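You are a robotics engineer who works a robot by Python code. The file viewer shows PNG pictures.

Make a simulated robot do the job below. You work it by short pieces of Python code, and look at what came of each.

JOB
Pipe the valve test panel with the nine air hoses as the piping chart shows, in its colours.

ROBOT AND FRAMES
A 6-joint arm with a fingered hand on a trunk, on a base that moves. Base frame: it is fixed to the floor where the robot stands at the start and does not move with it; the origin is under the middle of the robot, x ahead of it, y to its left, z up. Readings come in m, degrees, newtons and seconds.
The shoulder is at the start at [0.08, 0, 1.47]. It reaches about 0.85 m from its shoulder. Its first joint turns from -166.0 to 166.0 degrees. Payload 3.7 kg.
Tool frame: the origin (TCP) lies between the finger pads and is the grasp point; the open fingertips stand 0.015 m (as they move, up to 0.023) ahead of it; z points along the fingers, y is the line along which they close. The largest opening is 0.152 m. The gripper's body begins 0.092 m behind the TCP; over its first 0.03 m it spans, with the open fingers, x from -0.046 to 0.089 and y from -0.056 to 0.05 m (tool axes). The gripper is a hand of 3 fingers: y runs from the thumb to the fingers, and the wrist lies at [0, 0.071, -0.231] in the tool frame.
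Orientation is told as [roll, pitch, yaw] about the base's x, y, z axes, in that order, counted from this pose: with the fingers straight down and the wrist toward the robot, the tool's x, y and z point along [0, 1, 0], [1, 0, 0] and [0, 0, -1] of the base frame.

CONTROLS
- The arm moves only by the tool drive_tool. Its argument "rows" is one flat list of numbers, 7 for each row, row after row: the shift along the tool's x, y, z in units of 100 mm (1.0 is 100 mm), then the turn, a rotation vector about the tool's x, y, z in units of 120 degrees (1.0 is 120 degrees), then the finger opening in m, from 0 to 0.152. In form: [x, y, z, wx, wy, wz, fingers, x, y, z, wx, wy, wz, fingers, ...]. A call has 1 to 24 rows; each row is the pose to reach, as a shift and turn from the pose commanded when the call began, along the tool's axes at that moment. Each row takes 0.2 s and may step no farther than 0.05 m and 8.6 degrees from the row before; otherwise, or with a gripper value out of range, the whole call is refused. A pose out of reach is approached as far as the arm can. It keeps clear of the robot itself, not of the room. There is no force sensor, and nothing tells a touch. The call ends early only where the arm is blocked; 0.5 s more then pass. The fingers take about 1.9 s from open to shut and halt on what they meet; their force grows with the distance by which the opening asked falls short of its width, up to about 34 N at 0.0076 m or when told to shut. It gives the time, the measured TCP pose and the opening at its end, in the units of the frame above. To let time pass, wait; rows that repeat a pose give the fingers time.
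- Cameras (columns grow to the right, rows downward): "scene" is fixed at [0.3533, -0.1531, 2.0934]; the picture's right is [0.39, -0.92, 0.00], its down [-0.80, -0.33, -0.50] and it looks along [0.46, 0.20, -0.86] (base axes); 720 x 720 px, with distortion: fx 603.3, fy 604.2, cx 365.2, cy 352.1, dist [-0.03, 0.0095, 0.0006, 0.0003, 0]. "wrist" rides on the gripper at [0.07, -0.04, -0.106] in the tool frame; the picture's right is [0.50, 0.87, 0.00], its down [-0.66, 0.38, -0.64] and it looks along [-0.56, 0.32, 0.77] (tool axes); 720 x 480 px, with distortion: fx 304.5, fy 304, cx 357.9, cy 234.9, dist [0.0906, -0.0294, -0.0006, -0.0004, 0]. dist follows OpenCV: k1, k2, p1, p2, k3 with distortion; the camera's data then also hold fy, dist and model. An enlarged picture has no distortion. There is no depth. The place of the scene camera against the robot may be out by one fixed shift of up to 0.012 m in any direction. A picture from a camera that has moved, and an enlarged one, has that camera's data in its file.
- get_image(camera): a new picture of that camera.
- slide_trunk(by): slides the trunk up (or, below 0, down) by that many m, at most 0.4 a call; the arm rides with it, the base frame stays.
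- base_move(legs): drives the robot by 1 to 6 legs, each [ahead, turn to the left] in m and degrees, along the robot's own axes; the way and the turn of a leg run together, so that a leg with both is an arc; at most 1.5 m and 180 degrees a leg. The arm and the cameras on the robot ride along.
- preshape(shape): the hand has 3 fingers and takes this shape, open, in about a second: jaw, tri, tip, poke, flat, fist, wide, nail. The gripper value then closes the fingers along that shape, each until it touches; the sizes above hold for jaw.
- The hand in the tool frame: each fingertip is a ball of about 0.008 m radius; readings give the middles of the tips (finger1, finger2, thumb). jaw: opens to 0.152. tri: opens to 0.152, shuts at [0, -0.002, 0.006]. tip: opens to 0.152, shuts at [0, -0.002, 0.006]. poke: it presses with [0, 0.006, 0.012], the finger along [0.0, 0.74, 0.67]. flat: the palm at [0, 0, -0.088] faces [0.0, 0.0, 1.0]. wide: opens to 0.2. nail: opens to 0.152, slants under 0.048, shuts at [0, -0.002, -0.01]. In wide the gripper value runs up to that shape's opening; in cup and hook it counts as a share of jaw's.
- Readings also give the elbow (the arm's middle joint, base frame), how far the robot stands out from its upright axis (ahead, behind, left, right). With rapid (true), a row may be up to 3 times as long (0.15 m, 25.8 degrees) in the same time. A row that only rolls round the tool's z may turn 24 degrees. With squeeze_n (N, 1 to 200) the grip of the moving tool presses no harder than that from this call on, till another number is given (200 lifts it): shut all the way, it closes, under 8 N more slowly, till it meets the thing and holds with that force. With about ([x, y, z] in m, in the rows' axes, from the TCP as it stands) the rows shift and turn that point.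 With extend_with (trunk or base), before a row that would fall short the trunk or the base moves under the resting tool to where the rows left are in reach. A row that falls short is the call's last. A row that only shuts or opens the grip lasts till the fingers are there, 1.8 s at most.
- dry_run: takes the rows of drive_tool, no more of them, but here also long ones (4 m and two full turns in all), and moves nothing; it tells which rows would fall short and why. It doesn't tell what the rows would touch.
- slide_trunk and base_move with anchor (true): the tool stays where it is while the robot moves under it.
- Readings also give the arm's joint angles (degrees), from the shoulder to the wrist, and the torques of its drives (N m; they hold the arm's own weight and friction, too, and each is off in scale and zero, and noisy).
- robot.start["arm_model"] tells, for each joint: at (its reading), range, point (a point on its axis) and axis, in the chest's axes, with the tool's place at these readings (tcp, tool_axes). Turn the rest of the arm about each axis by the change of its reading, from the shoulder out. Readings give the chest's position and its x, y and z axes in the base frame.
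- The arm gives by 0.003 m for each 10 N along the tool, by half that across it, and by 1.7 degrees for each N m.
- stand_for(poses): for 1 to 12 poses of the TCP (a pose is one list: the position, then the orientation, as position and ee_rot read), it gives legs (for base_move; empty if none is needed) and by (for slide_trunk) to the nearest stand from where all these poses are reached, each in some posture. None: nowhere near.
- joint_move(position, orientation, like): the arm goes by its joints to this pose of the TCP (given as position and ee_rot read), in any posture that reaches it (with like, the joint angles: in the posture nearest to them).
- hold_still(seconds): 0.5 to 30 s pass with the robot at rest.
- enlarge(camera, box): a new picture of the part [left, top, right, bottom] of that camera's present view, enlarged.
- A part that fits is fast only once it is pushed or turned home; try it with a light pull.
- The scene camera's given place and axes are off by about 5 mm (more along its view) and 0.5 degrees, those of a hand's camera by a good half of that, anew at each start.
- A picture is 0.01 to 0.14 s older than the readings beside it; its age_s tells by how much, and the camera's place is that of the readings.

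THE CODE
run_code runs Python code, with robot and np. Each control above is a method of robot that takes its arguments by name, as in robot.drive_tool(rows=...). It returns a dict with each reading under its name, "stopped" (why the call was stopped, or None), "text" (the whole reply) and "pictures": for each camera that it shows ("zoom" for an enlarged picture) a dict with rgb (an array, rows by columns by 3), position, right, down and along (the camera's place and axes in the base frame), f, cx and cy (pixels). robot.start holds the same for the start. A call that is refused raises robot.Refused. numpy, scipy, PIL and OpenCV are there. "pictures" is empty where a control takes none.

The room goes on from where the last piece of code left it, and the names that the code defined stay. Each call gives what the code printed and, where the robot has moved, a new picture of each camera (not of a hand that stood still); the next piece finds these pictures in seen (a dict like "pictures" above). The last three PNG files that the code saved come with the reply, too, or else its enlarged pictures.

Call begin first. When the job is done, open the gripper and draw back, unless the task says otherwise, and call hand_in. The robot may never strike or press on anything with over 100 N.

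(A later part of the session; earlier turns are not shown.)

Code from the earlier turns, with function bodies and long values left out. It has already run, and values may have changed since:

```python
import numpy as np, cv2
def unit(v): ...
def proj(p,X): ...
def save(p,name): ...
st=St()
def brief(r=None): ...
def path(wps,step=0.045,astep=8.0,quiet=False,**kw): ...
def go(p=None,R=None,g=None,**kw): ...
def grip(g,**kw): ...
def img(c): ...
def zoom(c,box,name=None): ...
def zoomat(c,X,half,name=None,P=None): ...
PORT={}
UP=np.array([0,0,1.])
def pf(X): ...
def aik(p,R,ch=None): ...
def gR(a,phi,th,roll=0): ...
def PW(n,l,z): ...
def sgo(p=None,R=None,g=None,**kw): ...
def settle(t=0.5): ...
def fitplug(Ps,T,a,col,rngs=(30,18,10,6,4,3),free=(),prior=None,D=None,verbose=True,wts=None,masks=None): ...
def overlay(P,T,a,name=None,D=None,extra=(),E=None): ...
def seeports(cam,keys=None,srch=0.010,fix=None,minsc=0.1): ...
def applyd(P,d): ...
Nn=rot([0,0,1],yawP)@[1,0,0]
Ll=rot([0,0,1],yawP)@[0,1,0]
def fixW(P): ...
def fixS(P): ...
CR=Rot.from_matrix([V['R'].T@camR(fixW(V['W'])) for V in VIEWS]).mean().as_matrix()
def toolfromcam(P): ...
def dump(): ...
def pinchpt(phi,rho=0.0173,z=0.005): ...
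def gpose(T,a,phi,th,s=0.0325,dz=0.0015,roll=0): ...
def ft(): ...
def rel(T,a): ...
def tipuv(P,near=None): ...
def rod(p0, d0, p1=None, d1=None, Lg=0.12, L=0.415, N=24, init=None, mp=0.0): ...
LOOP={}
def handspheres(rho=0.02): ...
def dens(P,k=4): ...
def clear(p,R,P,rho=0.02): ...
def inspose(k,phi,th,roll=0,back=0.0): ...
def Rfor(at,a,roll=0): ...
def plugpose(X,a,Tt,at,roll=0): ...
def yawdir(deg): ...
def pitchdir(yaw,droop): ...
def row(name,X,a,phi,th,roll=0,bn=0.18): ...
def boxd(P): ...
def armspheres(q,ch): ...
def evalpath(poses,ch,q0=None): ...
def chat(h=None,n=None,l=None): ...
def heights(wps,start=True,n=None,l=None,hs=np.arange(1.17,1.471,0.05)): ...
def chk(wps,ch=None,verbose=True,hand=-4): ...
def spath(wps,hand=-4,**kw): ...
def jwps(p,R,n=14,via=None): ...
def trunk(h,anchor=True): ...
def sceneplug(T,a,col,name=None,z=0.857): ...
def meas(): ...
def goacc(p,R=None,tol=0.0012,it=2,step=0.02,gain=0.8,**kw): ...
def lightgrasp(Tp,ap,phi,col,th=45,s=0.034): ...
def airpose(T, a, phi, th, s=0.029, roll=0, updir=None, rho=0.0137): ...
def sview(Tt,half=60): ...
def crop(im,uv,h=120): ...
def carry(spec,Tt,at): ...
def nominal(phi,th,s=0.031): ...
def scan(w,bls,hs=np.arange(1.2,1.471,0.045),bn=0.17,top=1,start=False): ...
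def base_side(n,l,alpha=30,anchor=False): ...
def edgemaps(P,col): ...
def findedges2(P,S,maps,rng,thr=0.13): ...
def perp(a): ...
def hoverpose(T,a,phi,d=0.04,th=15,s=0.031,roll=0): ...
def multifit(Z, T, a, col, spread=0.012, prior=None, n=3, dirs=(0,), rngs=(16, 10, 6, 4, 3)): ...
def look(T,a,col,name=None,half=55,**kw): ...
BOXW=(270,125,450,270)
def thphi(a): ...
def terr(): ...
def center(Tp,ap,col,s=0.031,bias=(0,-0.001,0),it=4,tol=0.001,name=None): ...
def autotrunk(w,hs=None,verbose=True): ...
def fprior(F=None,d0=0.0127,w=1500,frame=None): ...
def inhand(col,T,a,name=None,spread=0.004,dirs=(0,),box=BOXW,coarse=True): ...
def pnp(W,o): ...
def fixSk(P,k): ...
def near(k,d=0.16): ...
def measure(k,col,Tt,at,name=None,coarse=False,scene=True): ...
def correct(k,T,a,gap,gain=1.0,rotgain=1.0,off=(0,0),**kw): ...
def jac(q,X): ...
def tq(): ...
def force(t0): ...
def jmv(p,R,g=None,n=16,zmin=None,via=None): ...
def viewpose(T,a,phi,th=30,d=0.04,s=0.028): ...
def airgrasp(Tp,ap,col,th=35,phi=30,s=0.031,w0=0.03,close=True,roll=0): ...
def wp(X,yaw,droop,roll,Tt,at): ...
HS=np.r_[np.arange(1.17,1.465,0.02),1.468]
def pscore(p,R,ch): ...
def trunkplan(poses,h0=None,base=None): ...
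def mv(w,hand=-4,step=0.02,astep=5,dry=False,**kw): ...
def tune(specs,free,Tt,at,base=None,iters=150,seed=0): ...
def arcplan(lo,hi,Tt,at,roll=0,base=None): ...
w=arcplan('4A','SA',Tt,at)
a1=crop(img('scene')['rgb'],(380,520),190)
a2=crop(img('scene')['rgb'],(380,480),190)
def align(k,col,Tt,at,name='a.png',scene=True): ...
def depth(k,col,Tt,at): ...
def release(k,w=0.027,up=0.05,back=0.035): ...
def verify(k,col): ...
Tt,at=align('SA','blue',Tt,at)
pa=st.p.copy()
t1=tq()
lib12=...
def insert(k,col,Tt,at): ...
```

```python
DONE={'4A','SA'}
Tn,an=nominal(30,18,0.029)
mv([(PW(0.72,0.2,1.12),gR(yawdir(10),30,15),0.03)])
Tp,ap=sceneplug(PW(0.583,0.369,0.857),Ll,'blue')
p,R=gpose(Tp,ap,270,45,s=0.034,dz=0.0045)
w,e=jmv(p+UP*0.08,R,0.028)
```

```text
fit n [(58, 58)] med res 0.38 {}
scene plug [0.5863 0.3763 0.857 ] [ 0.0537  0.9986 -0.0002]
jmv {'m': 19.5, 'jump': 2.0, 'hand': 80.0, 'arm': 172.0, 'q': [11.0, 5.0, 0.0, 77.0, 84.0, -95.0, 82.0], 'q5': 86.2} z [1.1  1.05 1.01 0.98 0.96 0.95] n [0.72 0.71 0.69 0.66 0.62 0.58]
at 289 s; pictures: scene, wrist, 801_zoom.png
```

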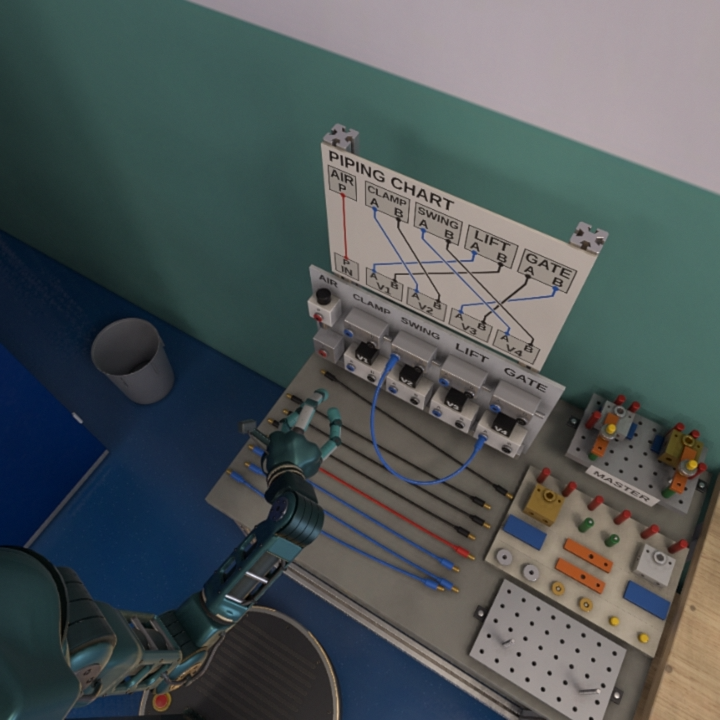

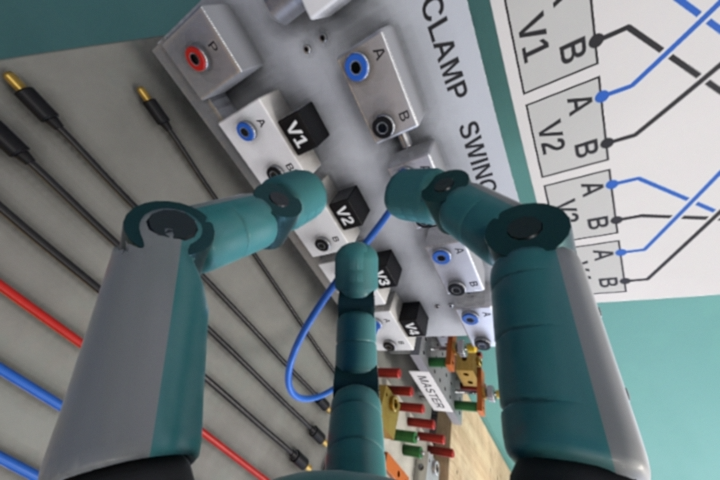

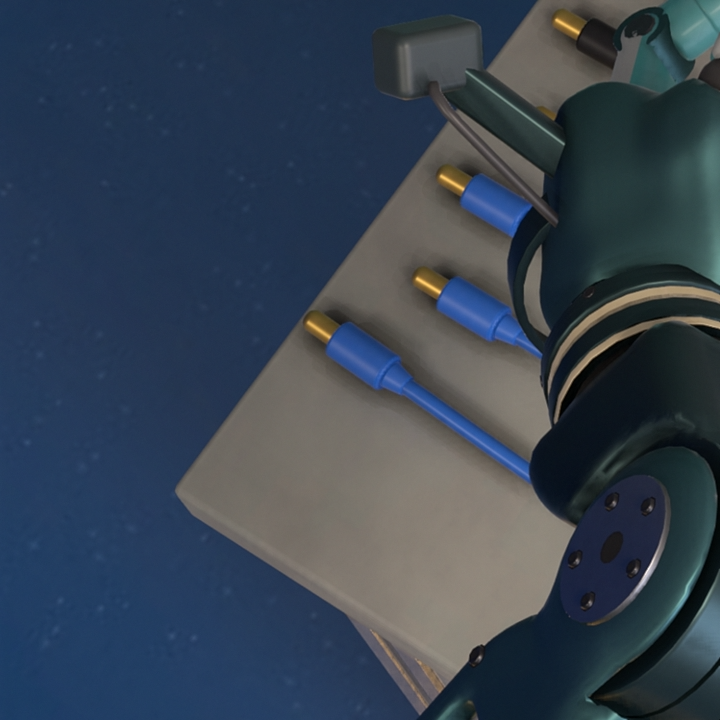

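```python
def lightgrasp(Tp,ap,phi,col,th=45,s=0.032):
    p,R=gpose(Tp,ap,phi,th,s=s,dz=0.005)
    e=goacc(p+UP*0.008,R,hand=-12); off=st.cp-(p+UP*0.008); t0=tq()
    go(p+off,R,step=0.004,quiet=True); print('down',ft()[-1],'F',force(t0))
    path([(p+off-UP*0.002,R,0.0),(p+off-UP*0.004,R,0.0),(p+off-UP*0.004,R,0.0)],quiet=True,squeeze_n=5); settle(); print('shut',ft(),'F',force(t0))
    return p+off
def feed(Tp,ap,col,nf=0.56,lift=0.005,via=(),lf=0.45,phi=270):
    p,R=gpose(Tp,ap,phi,45,s=0.032,dz=0.0045)
    mv([(p+UP*0.02-R@CR[:,2]*0.012,R,0.028)],hand=-12); settle()
    Tp,ap=look(Tp,ap,col,'a.png',spread=0.005,prior=lambda T,a:[(T[2]-0.02*a[2]-0.857)*3e3,a[2]*60])
    pg=lightgrasp(Tp,ap,phi,col); go(pg+UP*0.005,step=0.003,quiet=True)
    if st.w<0.003: raise RuntimeError('no plug')
    Tt=st.cR.T@(Tp-pg+UP*0.002); at=st.cR.T@ap
    w=[(pg+UP*lift,None,None)]+[wp(PW(n_,l_,0.855+lift),yw,0,0,Tt,at) for n_,l_,yw in list(via)+[(nf,lf,92)]]
    mv(w,hand=-12,step=0.012,astep=3); print(ft())
    save(zoom('wrist',BOXW),'b.png')
    mv([wp(PW(nf,lf-0.002,0.841),92,12,0,Tt,at)],hand=-12,step=0.006,astep=3); grip(0.034,quiet=True); settle(1.0)
    mv([(st.cp+UP*0.05+Ll*0.02,None,None)],hand=-12)
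path(w,quiet=True)
feed(Tp,ap,'blue',nf=0.57)
```

```text
fit n [(127, 170)] med res 0.23 {}
plug [0.5878 0.3744 0.857 ] yaw 87.1 droop 0.1
down [17.9 13.7 37.2] F [ -1.6   2.2 -14.6]
shut ('rho', array([ 9.3, 16.5,  6.5]), 'z', array([3.8, 5.7, 5.1]), 'w', 0.0078, 'h', array([15.4, 11.2, 22.4])) F [ 2.3  2.9 -8. ]
('rho', array([10.3, 14.2,  6.5]), 'z', array([5.4, 5.1, 5.1]), 'w', 0.0074, 'h', array([13.9, 12.7, 22.4]))
at 306 s; pictures: scene, wrist, a.png, b.png
```

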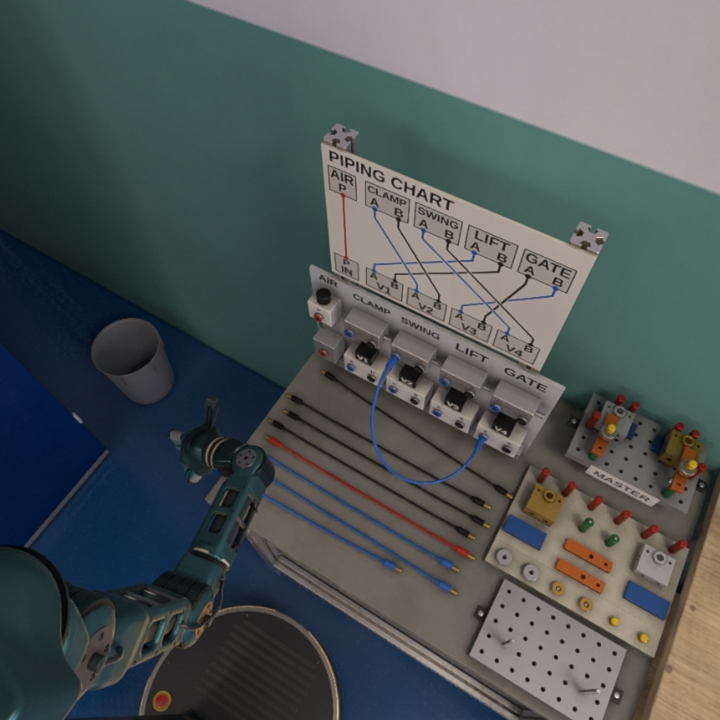

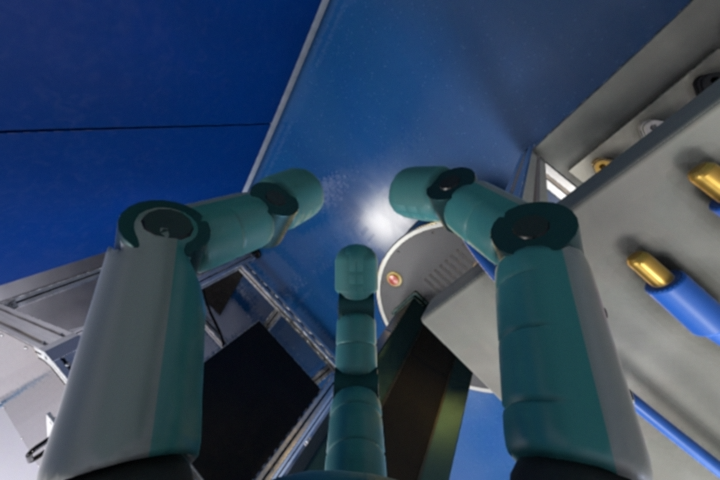

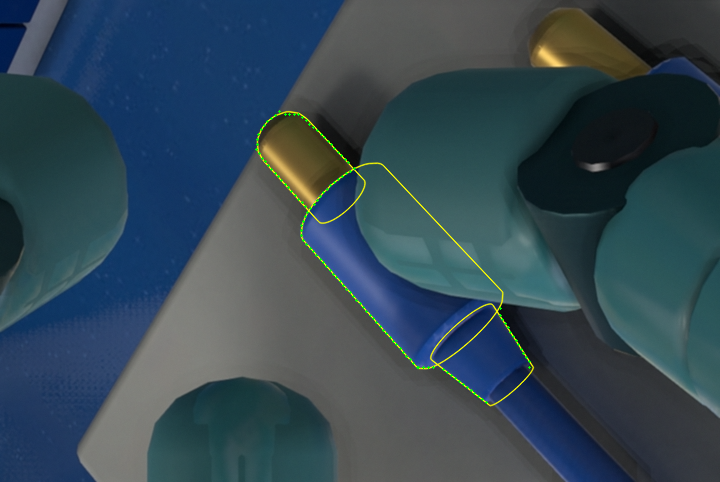

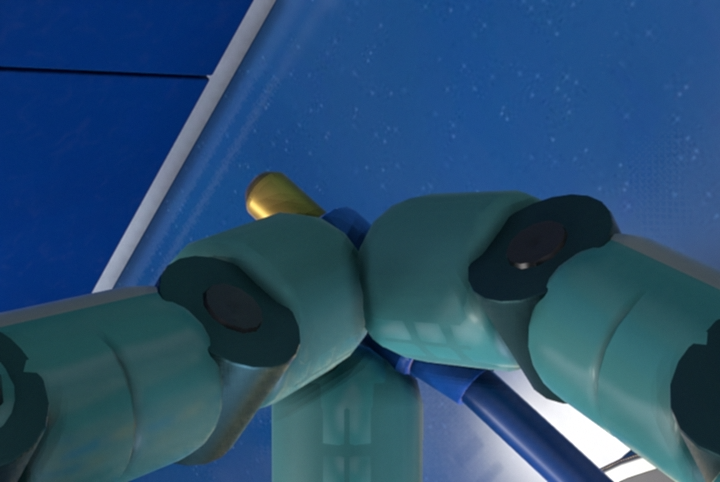

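```python
def viewpose(T,a,phi,th=30,d=0.04,s=0.028):
    p,R=airpose(T,a,phi,th,s); return p-R@CR[:,2]*d+perp(a)*0.012,R
def toview_left(nf,col,yaw=92):
    ag=pitchdir(yaw,48); Tg=PW(nf,0.438,0.795)
    pv,Rv=viewpose(Tg,ag,30,th=17)
    if st.r['chest position'][2]<1.46: mv([(st.cp+UP*0.03,None,None)],hand=-12); trunk(1.468)
    w,e=jmv(pv+UP*0.025+Ll*0.02,Rv,0.045)
    mv(w+[(pv,Rv,None)],hand=5,step=0.04,astep=8); settle()
    return look(Tg,ag,col,'a.png',spread=0.02,dirs=(-12,0,12))
Tp,ap=toview_left(0.57,'blue')
```

```text
jmv {'m': -0.6, 'jump': 2.9, 'hand': 26.0, 'arm': 173.0, 'q': [-28.0, 19.0, 0.0, 67.0, 18.0, -116.0, -7.0], 'q5': 78.0} z [0.9  0.89 0.88 0.88 0.88 0.89] n [0.57 0.58 0.58 0.58 0.57 0.55]
mv: clear 17 cap -0.6 []
Traceback (most recent call last):
  File "code77", line 11, in <module>
    Tp,ap=toview_left(0.57,'blue')
          ~~~~~~~~~~~^^^^^^^^^^^^^
  File "code77", line 9, in toview_left
    mv(w+[(pv,Rv,None)],hand=5,step=0.04,astep=8); settle()
    ~~^^^^^^^^^^^^^^^^^^^^^^^^^^^^^^^^^^^^^^^^^^^
RuntimeError: no route
at 306 s; pictures: none, as the robot has not moved
```

```python
def toview_left(nf,col,yaw=92):
    ag=pitchdir(yaw,48); Tg=PW(nf,0.438,0.795)
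    pv,Rv=viewpose(Tg,ag,30,th=14); pv=pv+Ll*0.008
    if st.r['chest position'][2]<1.46: trunk(1.468)
    w,e=jmv(pv+UP*0.008+Ll*0.02,Rv,0.045)
    mv(w+[(pv,Rv,None)],hand=5,step=0.04,astep=8); settle()
    return look(Tg,ag,col,'a.png',spread=0.02,dirs=(-12,0,12))
Tp,ap=toview_left(0.57,'blue')
```

```text
jmv {'m': 5.1, 'jump': 3.0, 'hand': 20.0, 'arm': 173.0, 'q': [-27.0, 20.0, 0.0, 62.0, 20.0, -110.0, -10.0], 'q5': 77.9} z [0.9  0.88 0.87 0.87 0.87 0.87] n [0.57 0.58 0.59 0.58 0.57 0.55]
fit n [(104, 130)] med res 0.35 {}
plug [0.5765 0.4364 0.7956] yaw 92.5 droop 49.6
at 312 s; pictures: scene, wrist, a.png
```

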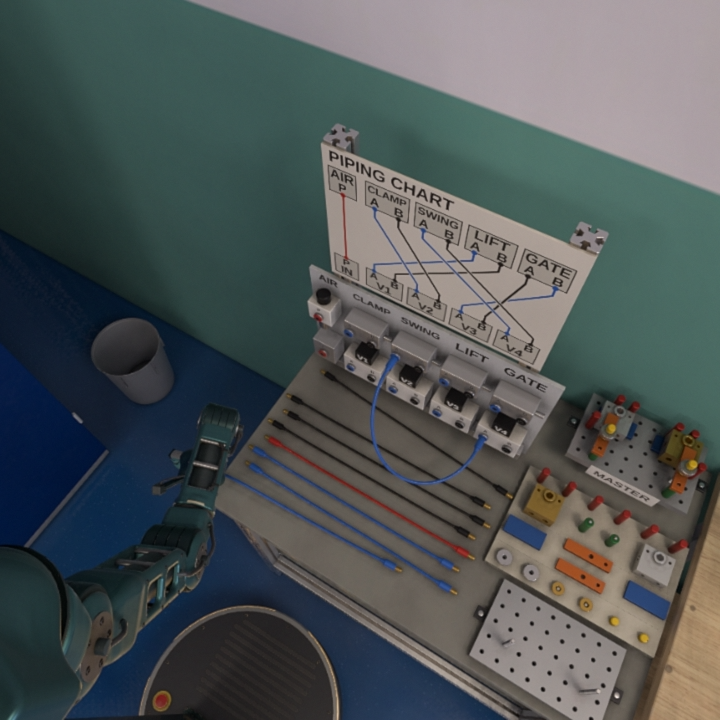

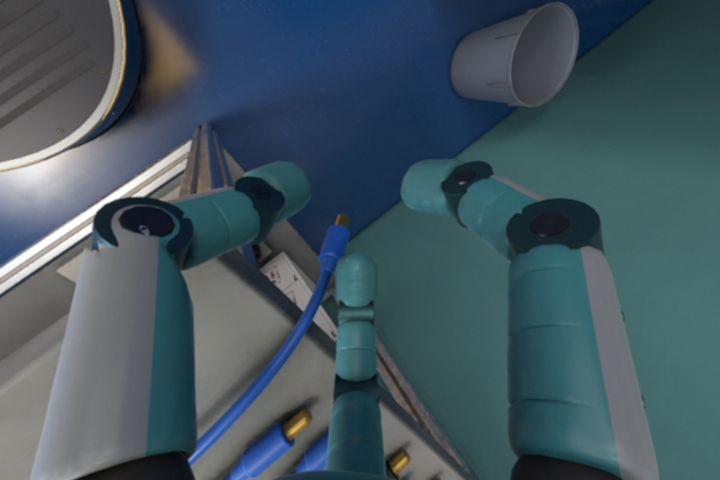

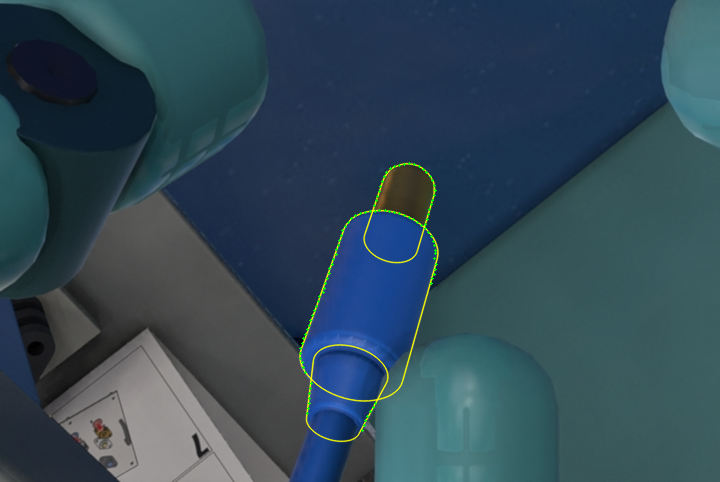

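```python
def liftout_left(Tt,at):
    T=pf(st.cp+st.cR@Tt)
    mv([wp(PW(T[0],T[1]+0.035,0.815),90,30,0,Tt,at),wp(PW(T[0]+0.01,0.475,0.87),78,-3,0,Tt,at),wp(PW(0.62,0.43,0.94),50,-10,0,Tt,at)],hand=0,step=0.015,astep=4)
Tt,at=airgrasp(Tp,ap,'blue',th=36,s=0.0325)
assert st.w<0.02
liftout_left(Tt,at); print(ft())
lk=pf(PORT['3A'])[1]
w=[wp(PW(0.70,0.32,1.13),20,-20,0,Tt,at),wp(PW(0.73,0.22,1.29),0,-25,0,Tt,at),wp(PW(0.71,lk,1.29),0,-25,0,Tt,at),wp(PW(0.72,lk,1.18),0,-10,0,Tt,at),wp(PW(0.84,lk,1.08),0,0,0,Tt,at)]
mv(w,dry=True)
for x in w: print([(np.round(q).tolist(),round(m)) for q,m in aik(x[0],x[1],chat(1.468))[:1]])
```

```text
mv: clear 2 cap 4.8 [(0, 8, 1.469, 5), (7, 12, 1.45, 5)]
fit n [(133, 147)] med res 0.30 {}
  centre err [-0.1297 -1.1565  0.1034] (37.3, 28.8) track [ 1.829  -0.5455  0.4561]
fit n [(123, 146)] med res 0.26 {}
  centre err [-0.8397  0.5661 -0.0377] (37.3, 28.7) track [-0.0739  0.3949 -0.6107]
fit n [(125, 147)] med res 0.31 {}
  centre err [-0.5702  0.1144  0.1499] (37.5, 28.4) track [-0.7082  0.3572  0.2866]
s 17.3 up 18.3 left -0.9 d 18.3 | s 39.4 up -9.4 left -19.6 d 21.7 | s 38.2 up -8.3 left 19.4 d 21.1
('rho', array([14.2, 14. , 12.8]), 'z', array([6.4, 4.9, 6.2]), 'w', 0.0124, 'h', array([-28.2, -28.2, -29.4]))
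fit n [(75, 131)] med res 0.53 {}
  T_t [11.8721  5.7318 32.6906] (22.4, 30.4)
s 23.9 up 11.0 left -1.7 d 11.1 | s 33.4 up -8.1 left -13.2 d 15.4 | s 32.0 up -8.1 left 10.0 d 12.8
mv: clear -1 cap 10.0 [(0, 27, 1.451, 9)]
Traceback (most recent call last):
  File "code79", line 7, in <module>
    liftout_left(Tt,at); print(ft())
    ~~~~~~~~~~~~^^^^^^^
  File "code79", line 4, in liftout_left
    mv([wp(PW(T[0],T[1]+0.035,0.815),90,30,0,Tt,at),wp(PW(T[0]+0.01,0.475,0.87),78,-3,0,Tt,at),wp(PW(0.62,0.43,0.94),50,-10,0,Tt,at)],hand=0,step=0.015,astep=4)
    ~~^^^^^^^^^^^^^^^^^^^^^^^^^^^^^^^^^^^^^^^^^^^^^^^^^^^^^^^^^^^^^^^^^^^^^^^^^^^^^^^^^^^^^^^^^^^^^^^^^^^^^^^^^^^^^^^^^^^^^^^^^^^^^^^^^^^^^^^^^^^^^^^^^^^^^^^^^^
RuntimeError: no route
at 320 s; pictures: scene, wrist, a.png, b.png
```

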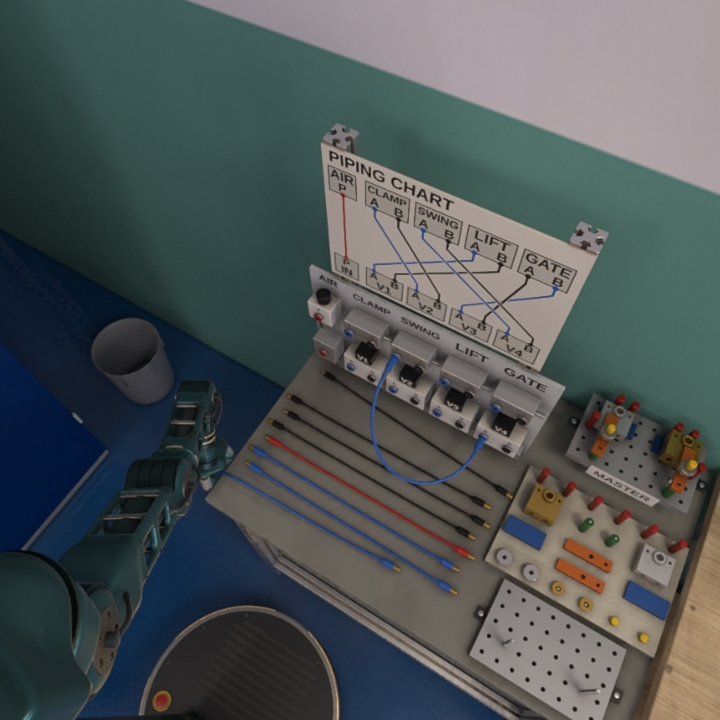

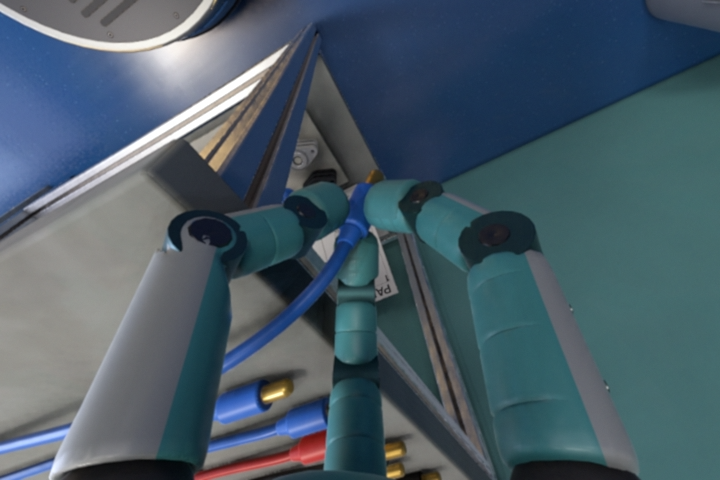

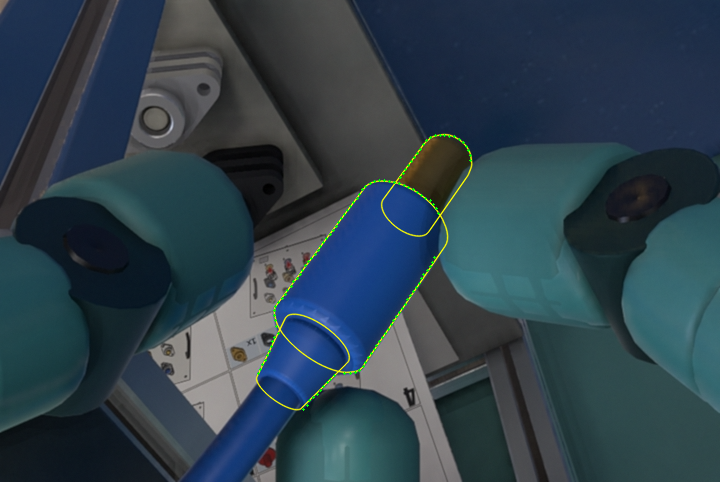

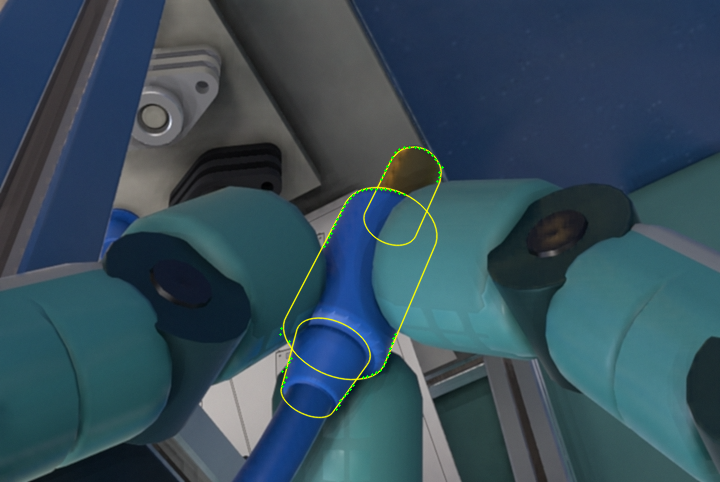

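```python
def liftout_left(Tt,at):
    T=pf(st.cp+st.cR@Tt)
    mv([(st.cp+Ll*0.012+UP*0.008,None,None),wp(PW(T[0],0.482,0.825),90,30,0,Tt,at),wp(PW(T[0]+0.01,0.485,0.88),78,-3,0,Tt,at),wp(PW(0.62,0.43,0.94),50,-10,0,Tt,at)],hand=0,step=0.015,astep=4)
liftout_left(Tt,at); print(ft())
lk=pf(PORT['3A'])[1]
w=[wp(PW(0.70,0.32,1.13),20,-20,0,Tt,at),wp(PW(0.73,0.22,1.29),0,-25,0,Tt,at),wp(PW(0.71,lk,1.29),0,-25,0,Tt,at),wp(PW(0.72,lk,1.18),0,-10,0,Tt,at),wp(PW(0.84,lk,1.08),0,0,0,Tt,at)]
mv(w,dry=True)
for x in w: print([(np.round(q).tolist(),round(m)) for q,m in aik(x[0],x[1],chat(1.468))[:1]])
```

```text
('rho', array([12.8, 13.4, 12.8]), 'z', array([5.3, 4.9, 6.2]), 'w', 0.0121, 'h', array([96.9, 78.6, 77.8]))
mv: clear 69 cap 4.0 [(0, 45, 1.468, 4)]
[([4.0, -13.0, 0.0, 119.0, 59.0, -68.0, 5.0], 28)]
[([8.0, -4.0, 0.0, 143.0, 41.0, -76.0, 38.0], 4)]
[([48.0, 6.0, 0.0, 131.0, 73.0, -97.0, 22.0], 16)]
[([45.0, 4.0, 0.0, 122.0, 63.0, -102.0, 20.0], 13)]
[([31.0, 19.0, 0.0, 89.0, 51.0, -88.0, 16.0], 27)]
at 326 s; pictures: scene, wrist
```

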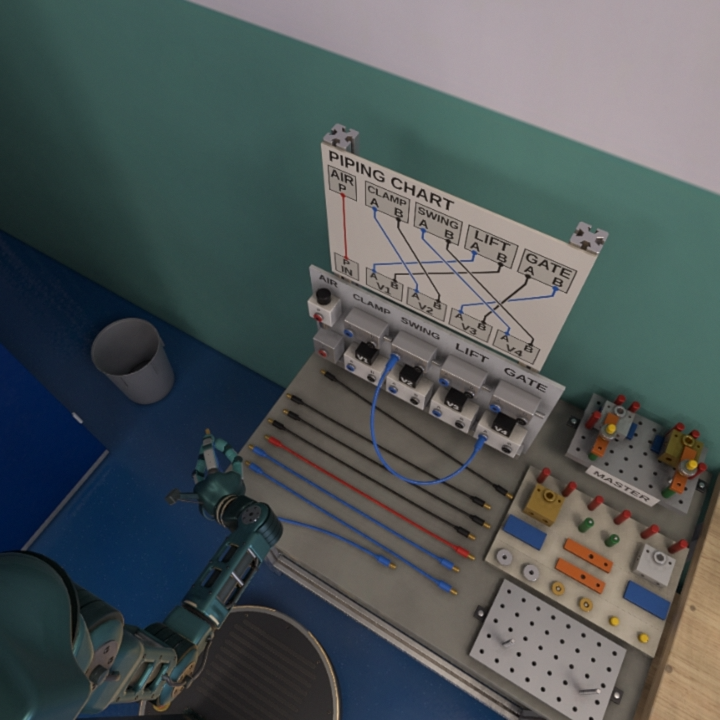

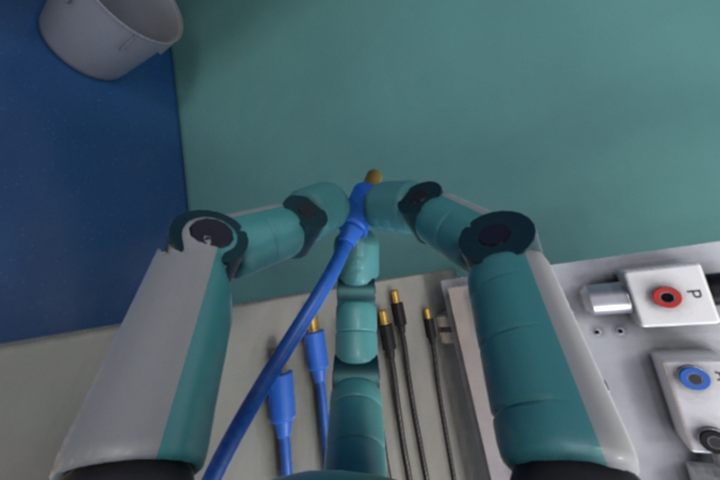

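```python
def snap(c=(380,510),h=190): return crop(img('scene')['rgb'],c,h)
mv([wp(PW(0.72,0.32,1.13),20,-20,0,Tt,at),wp(PW(0.77,0.22,1.29),0,-25,0,Tt,at)]); settle(1); a1=snap(); print(ft())
mv([wp(PW(0.72,lk,1.29),0,-25,0,Tt,at)]); settle(2); a2=snap(); print(ft())
save(np.hstack([a1,a2]),'a.png')
```

```text
('rho', array([12.5, 13.4, 11.4]), 'z', array([5. , 4.9, 4.9]), 'w', 0.0121, 'h', array([440.1, 421.6, 422.1]))
('rho', array([12. , 12.8, 11.4]), 'z', array([5.6, 5.1, 4.9]), 'w', 0.0119, 'h', array([439.9, 421.1, 422.3]))
at 337 s; pictures: scene, wrist, a.png
```

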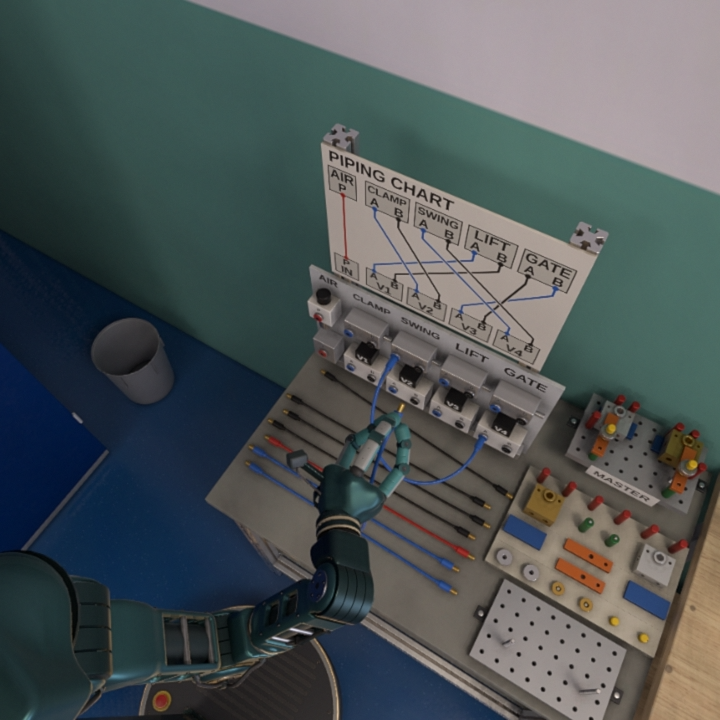

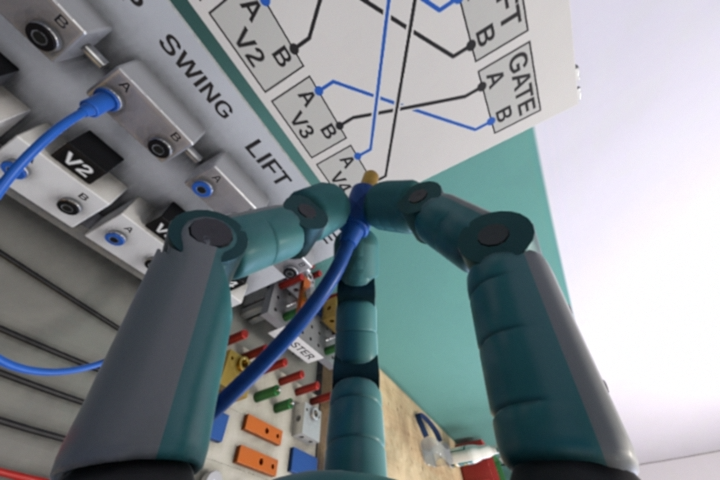

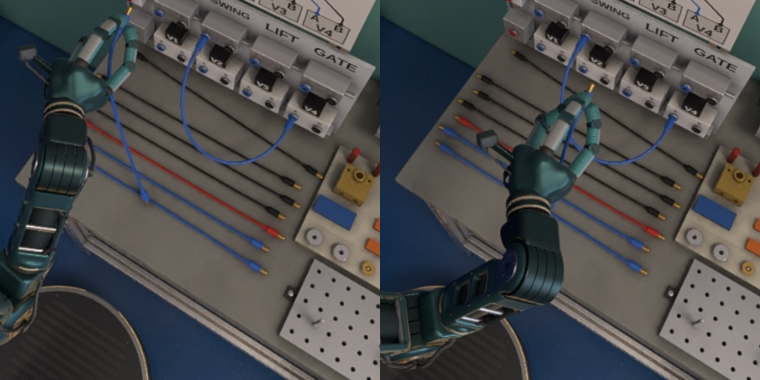

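```python
def hang_down(k,Tt,at,roll=0):
    lk=pf(PORT[k])[1]
    S=[[0.67,lk,1.31,0,-15,0],[0.645,lk,1.27,0,-10,0],[0.66,lk,1.19,0,-5,0],[0.77,lk,1.13,0,0,roll/2],[0.845,lk,1.07,0,0,roll]]
    F=[[.01,0,.01,10,10,30],[.01,0,.01,10,10,30],[.01,0,.01,10,12,30],[.01,0,.01,5,10,20],[0]*6]
    return tune(S,F,Tt,at,iters=100)
w=hang_down('3A',Tt,at,roll=30); mv(w,dry=True)
```

```text
tuned 16.2
[[  0.67   0.04   1.31   4.49 -16.22  20.71]
 [  0.66   0.04   1.27   4.98 -10.    27.53]
 [  0.66   0.04   1.2   -9.18 -13.2   22.63]
 [  0.77   0.04   1.13  -2.57  -2.64  14.42]
 [  0.84   0.04   1.07   0.     0.    30.  ]]
mv: clear 64 cap 9.9 [(0, 25, 1.37, 7)]
at 337 s; pictures: none, as the robot has not moved
```

```python
def conflicts(p,R,loops):
    C,r=handspheres(0.013); Cw=pf(p+C@R.T); out={}
    grp={'fing':[i for i in range(30) if i%10!=9],'palm':[9,19,29,30,31],'wrist':[32,33],'cam':[34,35]}
    for lo in loops:
        d=(np.linalg.norm(Cw[:,None]-dens(LOOP[lo])[None],axis=2)-r[:,None]-0.003).min(1)
        o={g:int(d[i].min()*1e3) for g,i in grp.items() if d[i].min()<0.012}
        if o: out[lo]=o
    return out
Tn,an=nominal(30,17,0.028)
for k in ('3A','3B','4B','2B','2A','1B'):
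    print(k,[(rl,conflicts(*plugpose(PORT[k],Nn,Tn,an,rl),['4A']).get('4A')) for rl in (-45,0,30,50)])
mv(w[:3]); a1=snap(); mv(w[3:]); settle(); a2=snap(); save(np.hstack([a1,a2]),'a.png'); print(ft())
```

```text
3A [(-45, {'palm': -24}), (0, {'palm': -24, 'cam': -2}), (30, {'palm': -24}), (50, {'palm': -29})]
3B [(-45, {'palm': -28}), (0, {'fing': -11, 'palm': -12}), (30, {'fing': 1, 'palm': -9}), (50, {'palm': -11})]
4B [(-45, {'cam': -4}), (0, {'fing': 7}), (30, {'fing': 11}), (50, None)]
2B [(-45, {'palm': 0}), (0, {'palm': -22}), (30, {'palm': -25, 'cam': -14}), (50, {'palm': -25})]
2A [(-45, None), (0, {'palm': 4}), (30, {'palm': -8, 'wrist': 6}), (50, {'palm': -7, 'wrist': 6, 'cam': -9})]
1B [(-45, None), (0, None), (30, None), (50, None)]
('rho', array([14.1, 12.8, 12.3]), 'z', array([6.3, 5.1, 6.1]), 'w', 0.0112, 'h', array([229.7, 207.7, 219. ]))
at 349 s; pictures: scene, wrist, a.png
```

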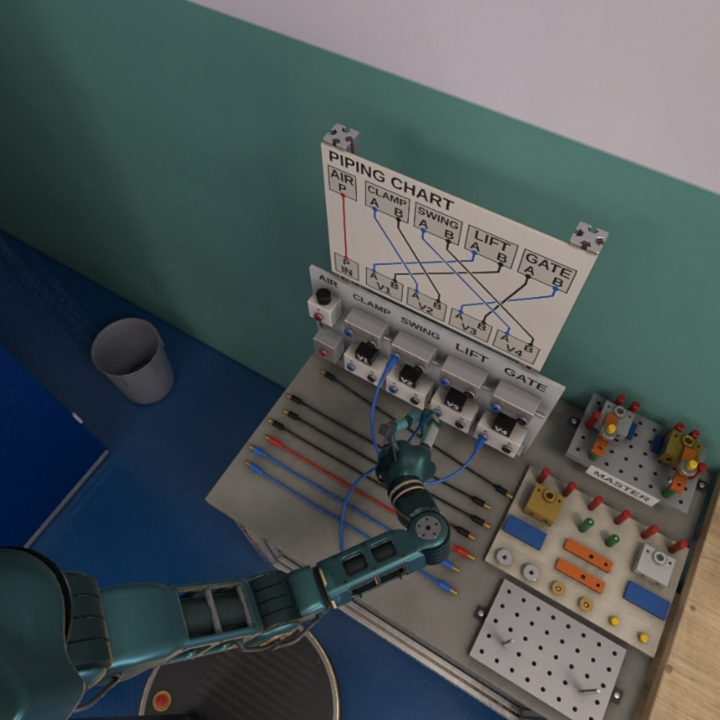

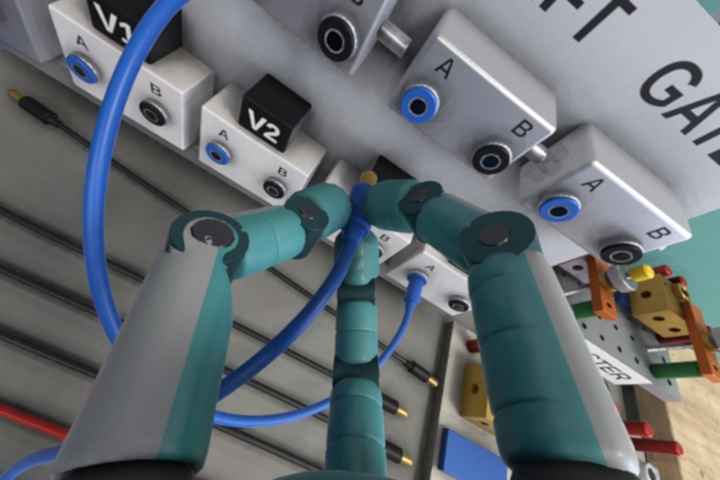

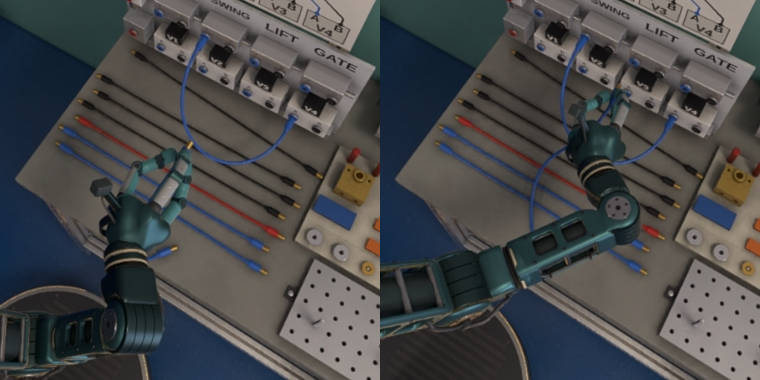

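```python
Tt,at=inhand('blue',Tt,at)
mv([wp(PW(0.85,lk,1.01),0,0,25,Tt,at),wp(PORT['3A']-Nn*0.03,0,0,25,Tt,at)],step=0.012); settle(); brief()
T,a,Tt,at=measure('3A','blue',Tt,at,'a.png',coarse=True)
```

```text
fit n [(62, 128)] med res 0.83 {}
  T_t [ 8.5746  3.5288 35.3455] (17.0, 24.6)
s 26.4 up 11.4 left -6.8 d 13.2 | s 34.0 up -11.2 left -6.2 d 12.9 | s 32.1 up 0.2 left 12.0 d 12.0
t 353.6 p [ 0.8201 -0.0749  0.9472] rpy [74.9, 1.0, -91.0] w 0.0104 q [35.5, 28.6, 0.0, 41.1, 82.3, -79.2, -8.2] stop None
fit n [(83, 146)] med res 0.36 {}
  3A tip n-27.6 l1.01 z-1.84 yaw 1.6 pitch -2.8 | hand [ 6.6  3.4 36.9] (13.6, 24.5) edges [83, 42] ['2B', '3A', '3B', '4B'] [-0.3 -1.4 -2. ]
at 354 s; pictures: scene, wrist, a.png
```

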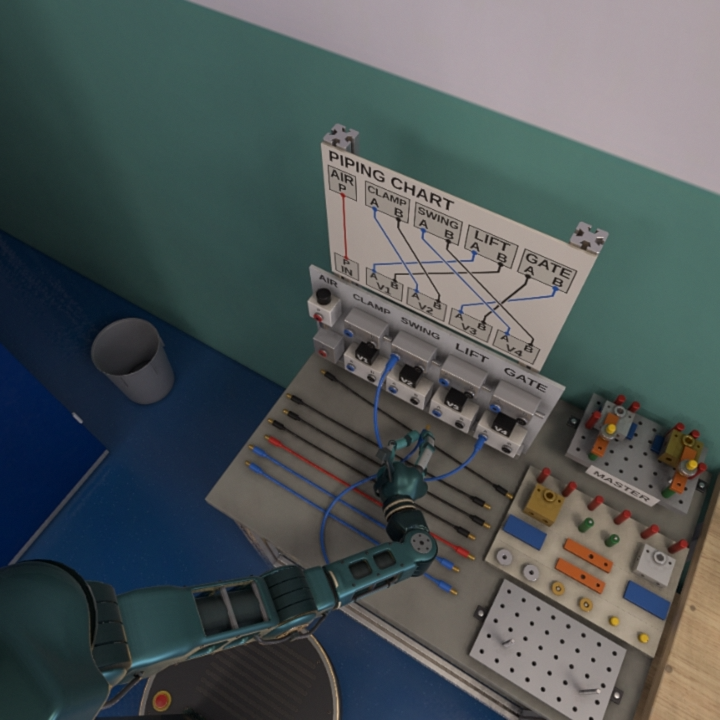

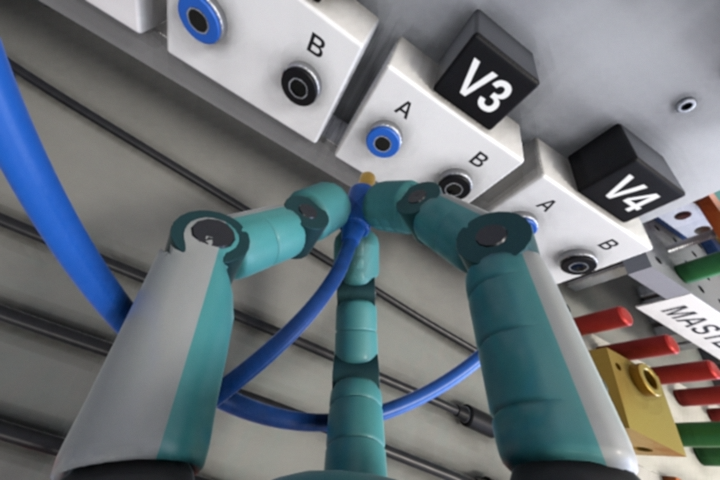

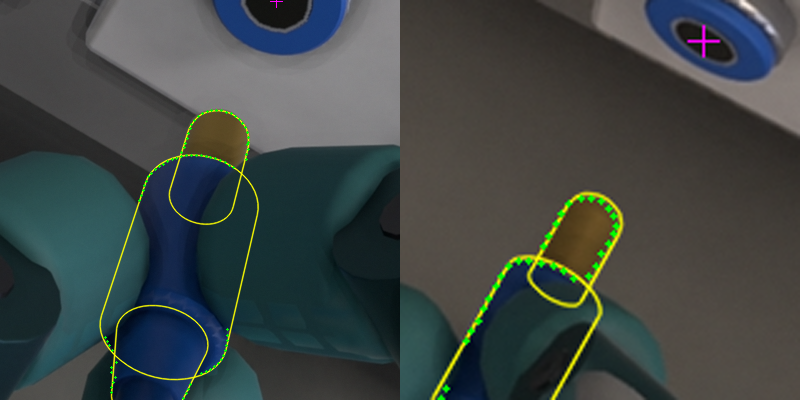

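```python
Tt,at=align('3A','blue',Tt,at)
if st.aligned and insert('3A','blue',Tt,at):
    release('3A',up=0.03,back=0.02); mv([(st.cp+UP*0.12-Nn*0.01,None,None)],step=0.015); DONE.add('3A'); save(verify('3A','blue'),'b.png')
```

```text
fit n [(83, 146)] med res 0.37 {}
  3A tip n-27.6 l1.00 z-1.84 yaw 1.6 pitch -2.8 | hand [ 6.6  3.4 36.9] (13.6, 24.5) edges [83, 42] ['2B', '3A', '3B', '4B'] [-0.3 -1.4 -2. ]
  3A tip n-13.4 l1.11 z0.39 yaw 0.6 pitch 0.6 | hand [ 6.9  3.3 36.9] (14.2, 21.9) edges [84, 43] ['2A', '2B', '3A', '4B'] [ 0.2 -1.5 -2.9]
  3A tip n-7.0 l1.20 z-0.62 yaw 0.0 pitch 0.3 | hand [ 7.1  3.2 36.6] (14.4, 21.9) edges [85, 42] ['2A', '2B', '3A', '4B'] [-0.8 -0.8 -1.9]
  3A tip n-6.1 l-1.35 z-0.10 yaw -0.4 pitch 0.2 | hand [ 7.3  3.1 36.3] (14.5, 21.6) edges [83, 42] ['2A', '2B', '3A', '4B'] [-0.2 -0.4 -1. ]
  3A tip n-6.4 l-0.05 z-0.37 yaw 0.1 pitch 0.0 | hand [ 7.1  3.2 36.5] (14.4, 21.7) edges [84, 42] ['2A', '2B', '3A', '4B'] [ 0.3 -0.5 -1.4]
!! None clock: 366.6
position: [0.8532, -0.0787, 0.9482]
ee_rot: [76.3, 0.9, -92.9]
grip_width: 0.0104
shape: tri
fingertips: [[0.011, 0.0058, 0.0058], [-0.0114, 0.0058, 0.0051], [0.0004, -0.0123, 0.0061]]
joint angles: [32.7, 40.4, 0.0, 16.4, 88.5, -74.3, -22.4]
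joint torques: [-0.33, 15.02, -0.19, 3.84, 1.12, -0.53, -0.29]
elbow: [0.47, -0.0134, 1.1772]
out of reach, approached as far as the arm can: row 5 (row 5: the arm is stretched; short by 0.003 m and 0.0 degrees)
joints allow a turn about the tool's z of: [0.0, -170.0]
trunk travel left (down, up): [-0.772, 0.068]
robot x, y, heading: [0.2018,
!! None clock: 368.0
position: [0.8549, -0.0791, 0.9501]
ee_rot: [76.3, 1.0, -92.9]
grip_width: 0.0105
shape: tri
fingertips: [[0.0095, 0.0063, 0.005], [-0.0106, 0.0056, 0.0047], [0.0, -0.0123, 0.0047]]
joint angles: [32.5, 42.0, 0.0, 13.1, 89.0, -74.1, -24.0]
joint torques: [-0.63, 16.92, -0.24, 4.58, 1.3, -0.47, -0.35]
elbow: [0.4776, -0.0142, 1.1821]
out of reach, approached as far as the arm can: row 3 (row 3: the arm is stretched; short by 0.004 m and 0.0 degrees)
joints allow a turn about the tool's z of: [0.0, 0.0]
trunk travel left (down, up): [-0.772, 0.068]
robot x, y, heading: [0.2018, 0.15
stuck early ['7.0:5.3/1N', '12.0:6.8/4N']
at 369 s; pictures: scene, wrist, a.png
```

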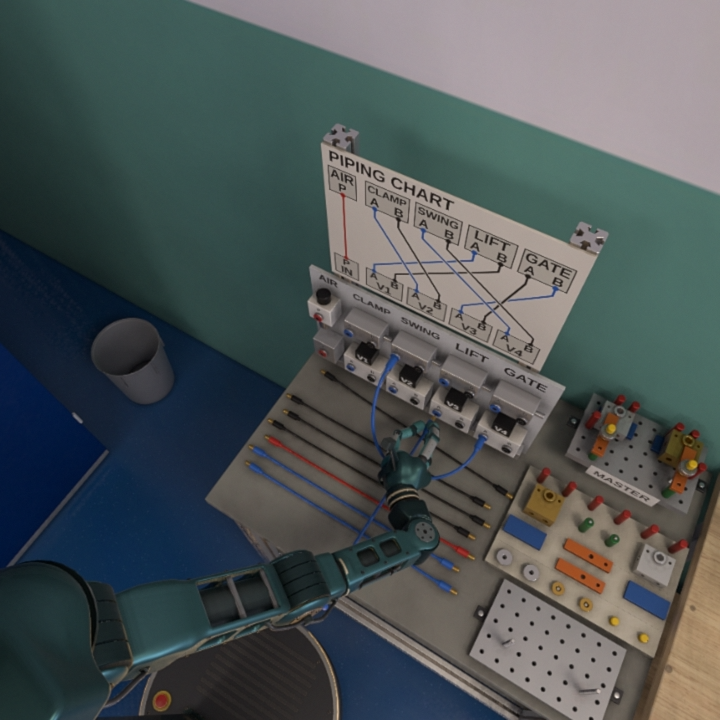

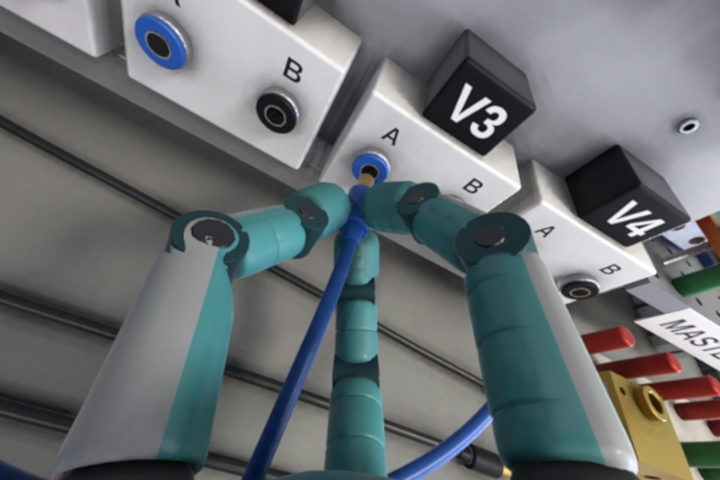

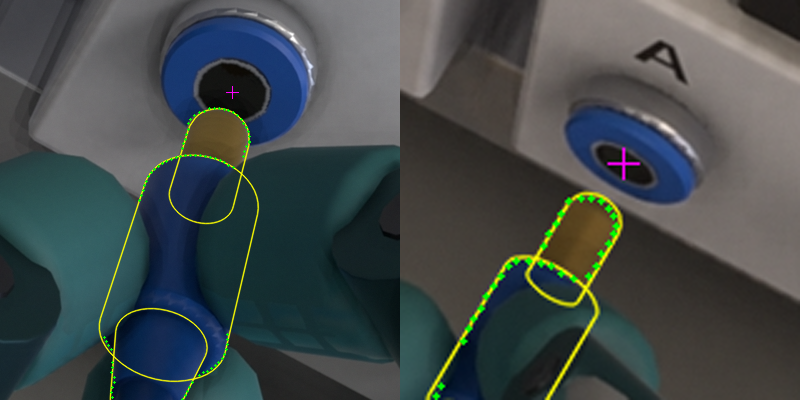

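```python
def trunk_for(k,Tt,at):
    T=st.cp+st.cR@Tt; pe=st.cp+(PORT[k]+Nn*0.03-T); best_=None
    for h in np.r_[st.r['chest position'][2],HS]:
        s=[pscore(p,st.cR,chat(h)) for p in (st.cp,pe)]
        if any(x[1] is None for x in s): continue
        v=min(min(x[0] for x in s),28)+min(0,s[1][1][3]-50)*0.5+(3 if h==st.r['chest position'][2] else 0)
        if best_ is None or v>best_[0]: best_=(v,h,s[1][1])
    print('  trunk for',k,round(best_[1],3),round(best_[0]),best_[2].round()); trunk(best_[1]); settle()
def plugin(k,col,Tt,at,up=0.03,back=0.02,rise=0.1,scene=True):
    trunk_for(k,Tt,at); Tt,at=align(k,col,Tt,at,scene=scene); st.Tt,st.at=Tt,at
    if st.aligned and insert(k,col,Tt,at):
        release(k,up=up,back=back); mv([(st.cp+UP*rise-Nn*0.01,None,None)],step=0.015); DONE.add(k); save(verify(k,col),'b.png'); return True
    return False
go(st.cp-Nn*0.015,quiet=True)
plugin('3A','blue',Tt,at)
```

```text
trunk for 3A 1.27 28 [ 31.  30.   0.  69.  78. -78.  22.]
fit n [(78, 141)] med res 0.29 {}
  3A tip n-18.7 l-1.11 z-0.71 yaw -1.0 pitch -3.2 | hand [ 5.3  3.6 37.1] (12.1, 31.8) edges [79, 41] ['2A', '2B', '3A', '4B'] [ 0.4 -0.5 -0.3]
  3A tip n-11.7 l-0.93 z1.13 yaw -0.3 pitch 0.3 | hand [ 5.4  3.7 37.2] (12.4, 31.0) edges [78, 42] ['2A', '2B', '3A', '4B'] [ 0.9 -1.9 -1.9]
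  3A tip n-6.8 l0.75 z0.83 yaw -0.2 pitch 0.9 | hand [ 6.   3.4 36.4] (12.9, 29.7) edges [79, 41] ['2A', '2B', '3A', '4B'] [ 0.7 -0.7 -1.7]
  3A tip n-4.9 l0.83 z-1.31 yaw 0.3 pitch 0.4 | hand [ 5.5  3.7 37.3] (12.8, 29.7) edges [78, 42] ['2A', '2B', '3A', '4B'] [ 0.2 -1.  -1.5]
  3A tip n-6.7 l-0.33 z0.72 yaw 0.3 pitch 0.4 | hand [ 5.7  3.6 37. ] (12.8, 29.8) edges [78, 42] ['2A', '2B', '3A', '4B'] [ 0.2 -0.8 -0.9]
  3A tip n-5.8 l-0.33 z0.14 yaw -0.2 pitch -0.3 | hand [ 5.8  3.5 36.8] (12.9, 29.6) edges [80, 42] ['2A', '2B', '3A', '4B'] [-1.  -2.2 -1.2]
  cmd:arm/force 7.0:5.1/3N 12.0:10.5/3N 18.0:12.0/9N 20.5:13.6/12N 23.0:18.1/10N 25.0:18.3/13N 14.8:16.7/-2N 12.8:16.2/-6N SEATED
  verify 3A [16.1 -0.8 -0. ] 38
at 399 s; pictures: scene, wrist, a.png, b.png
```

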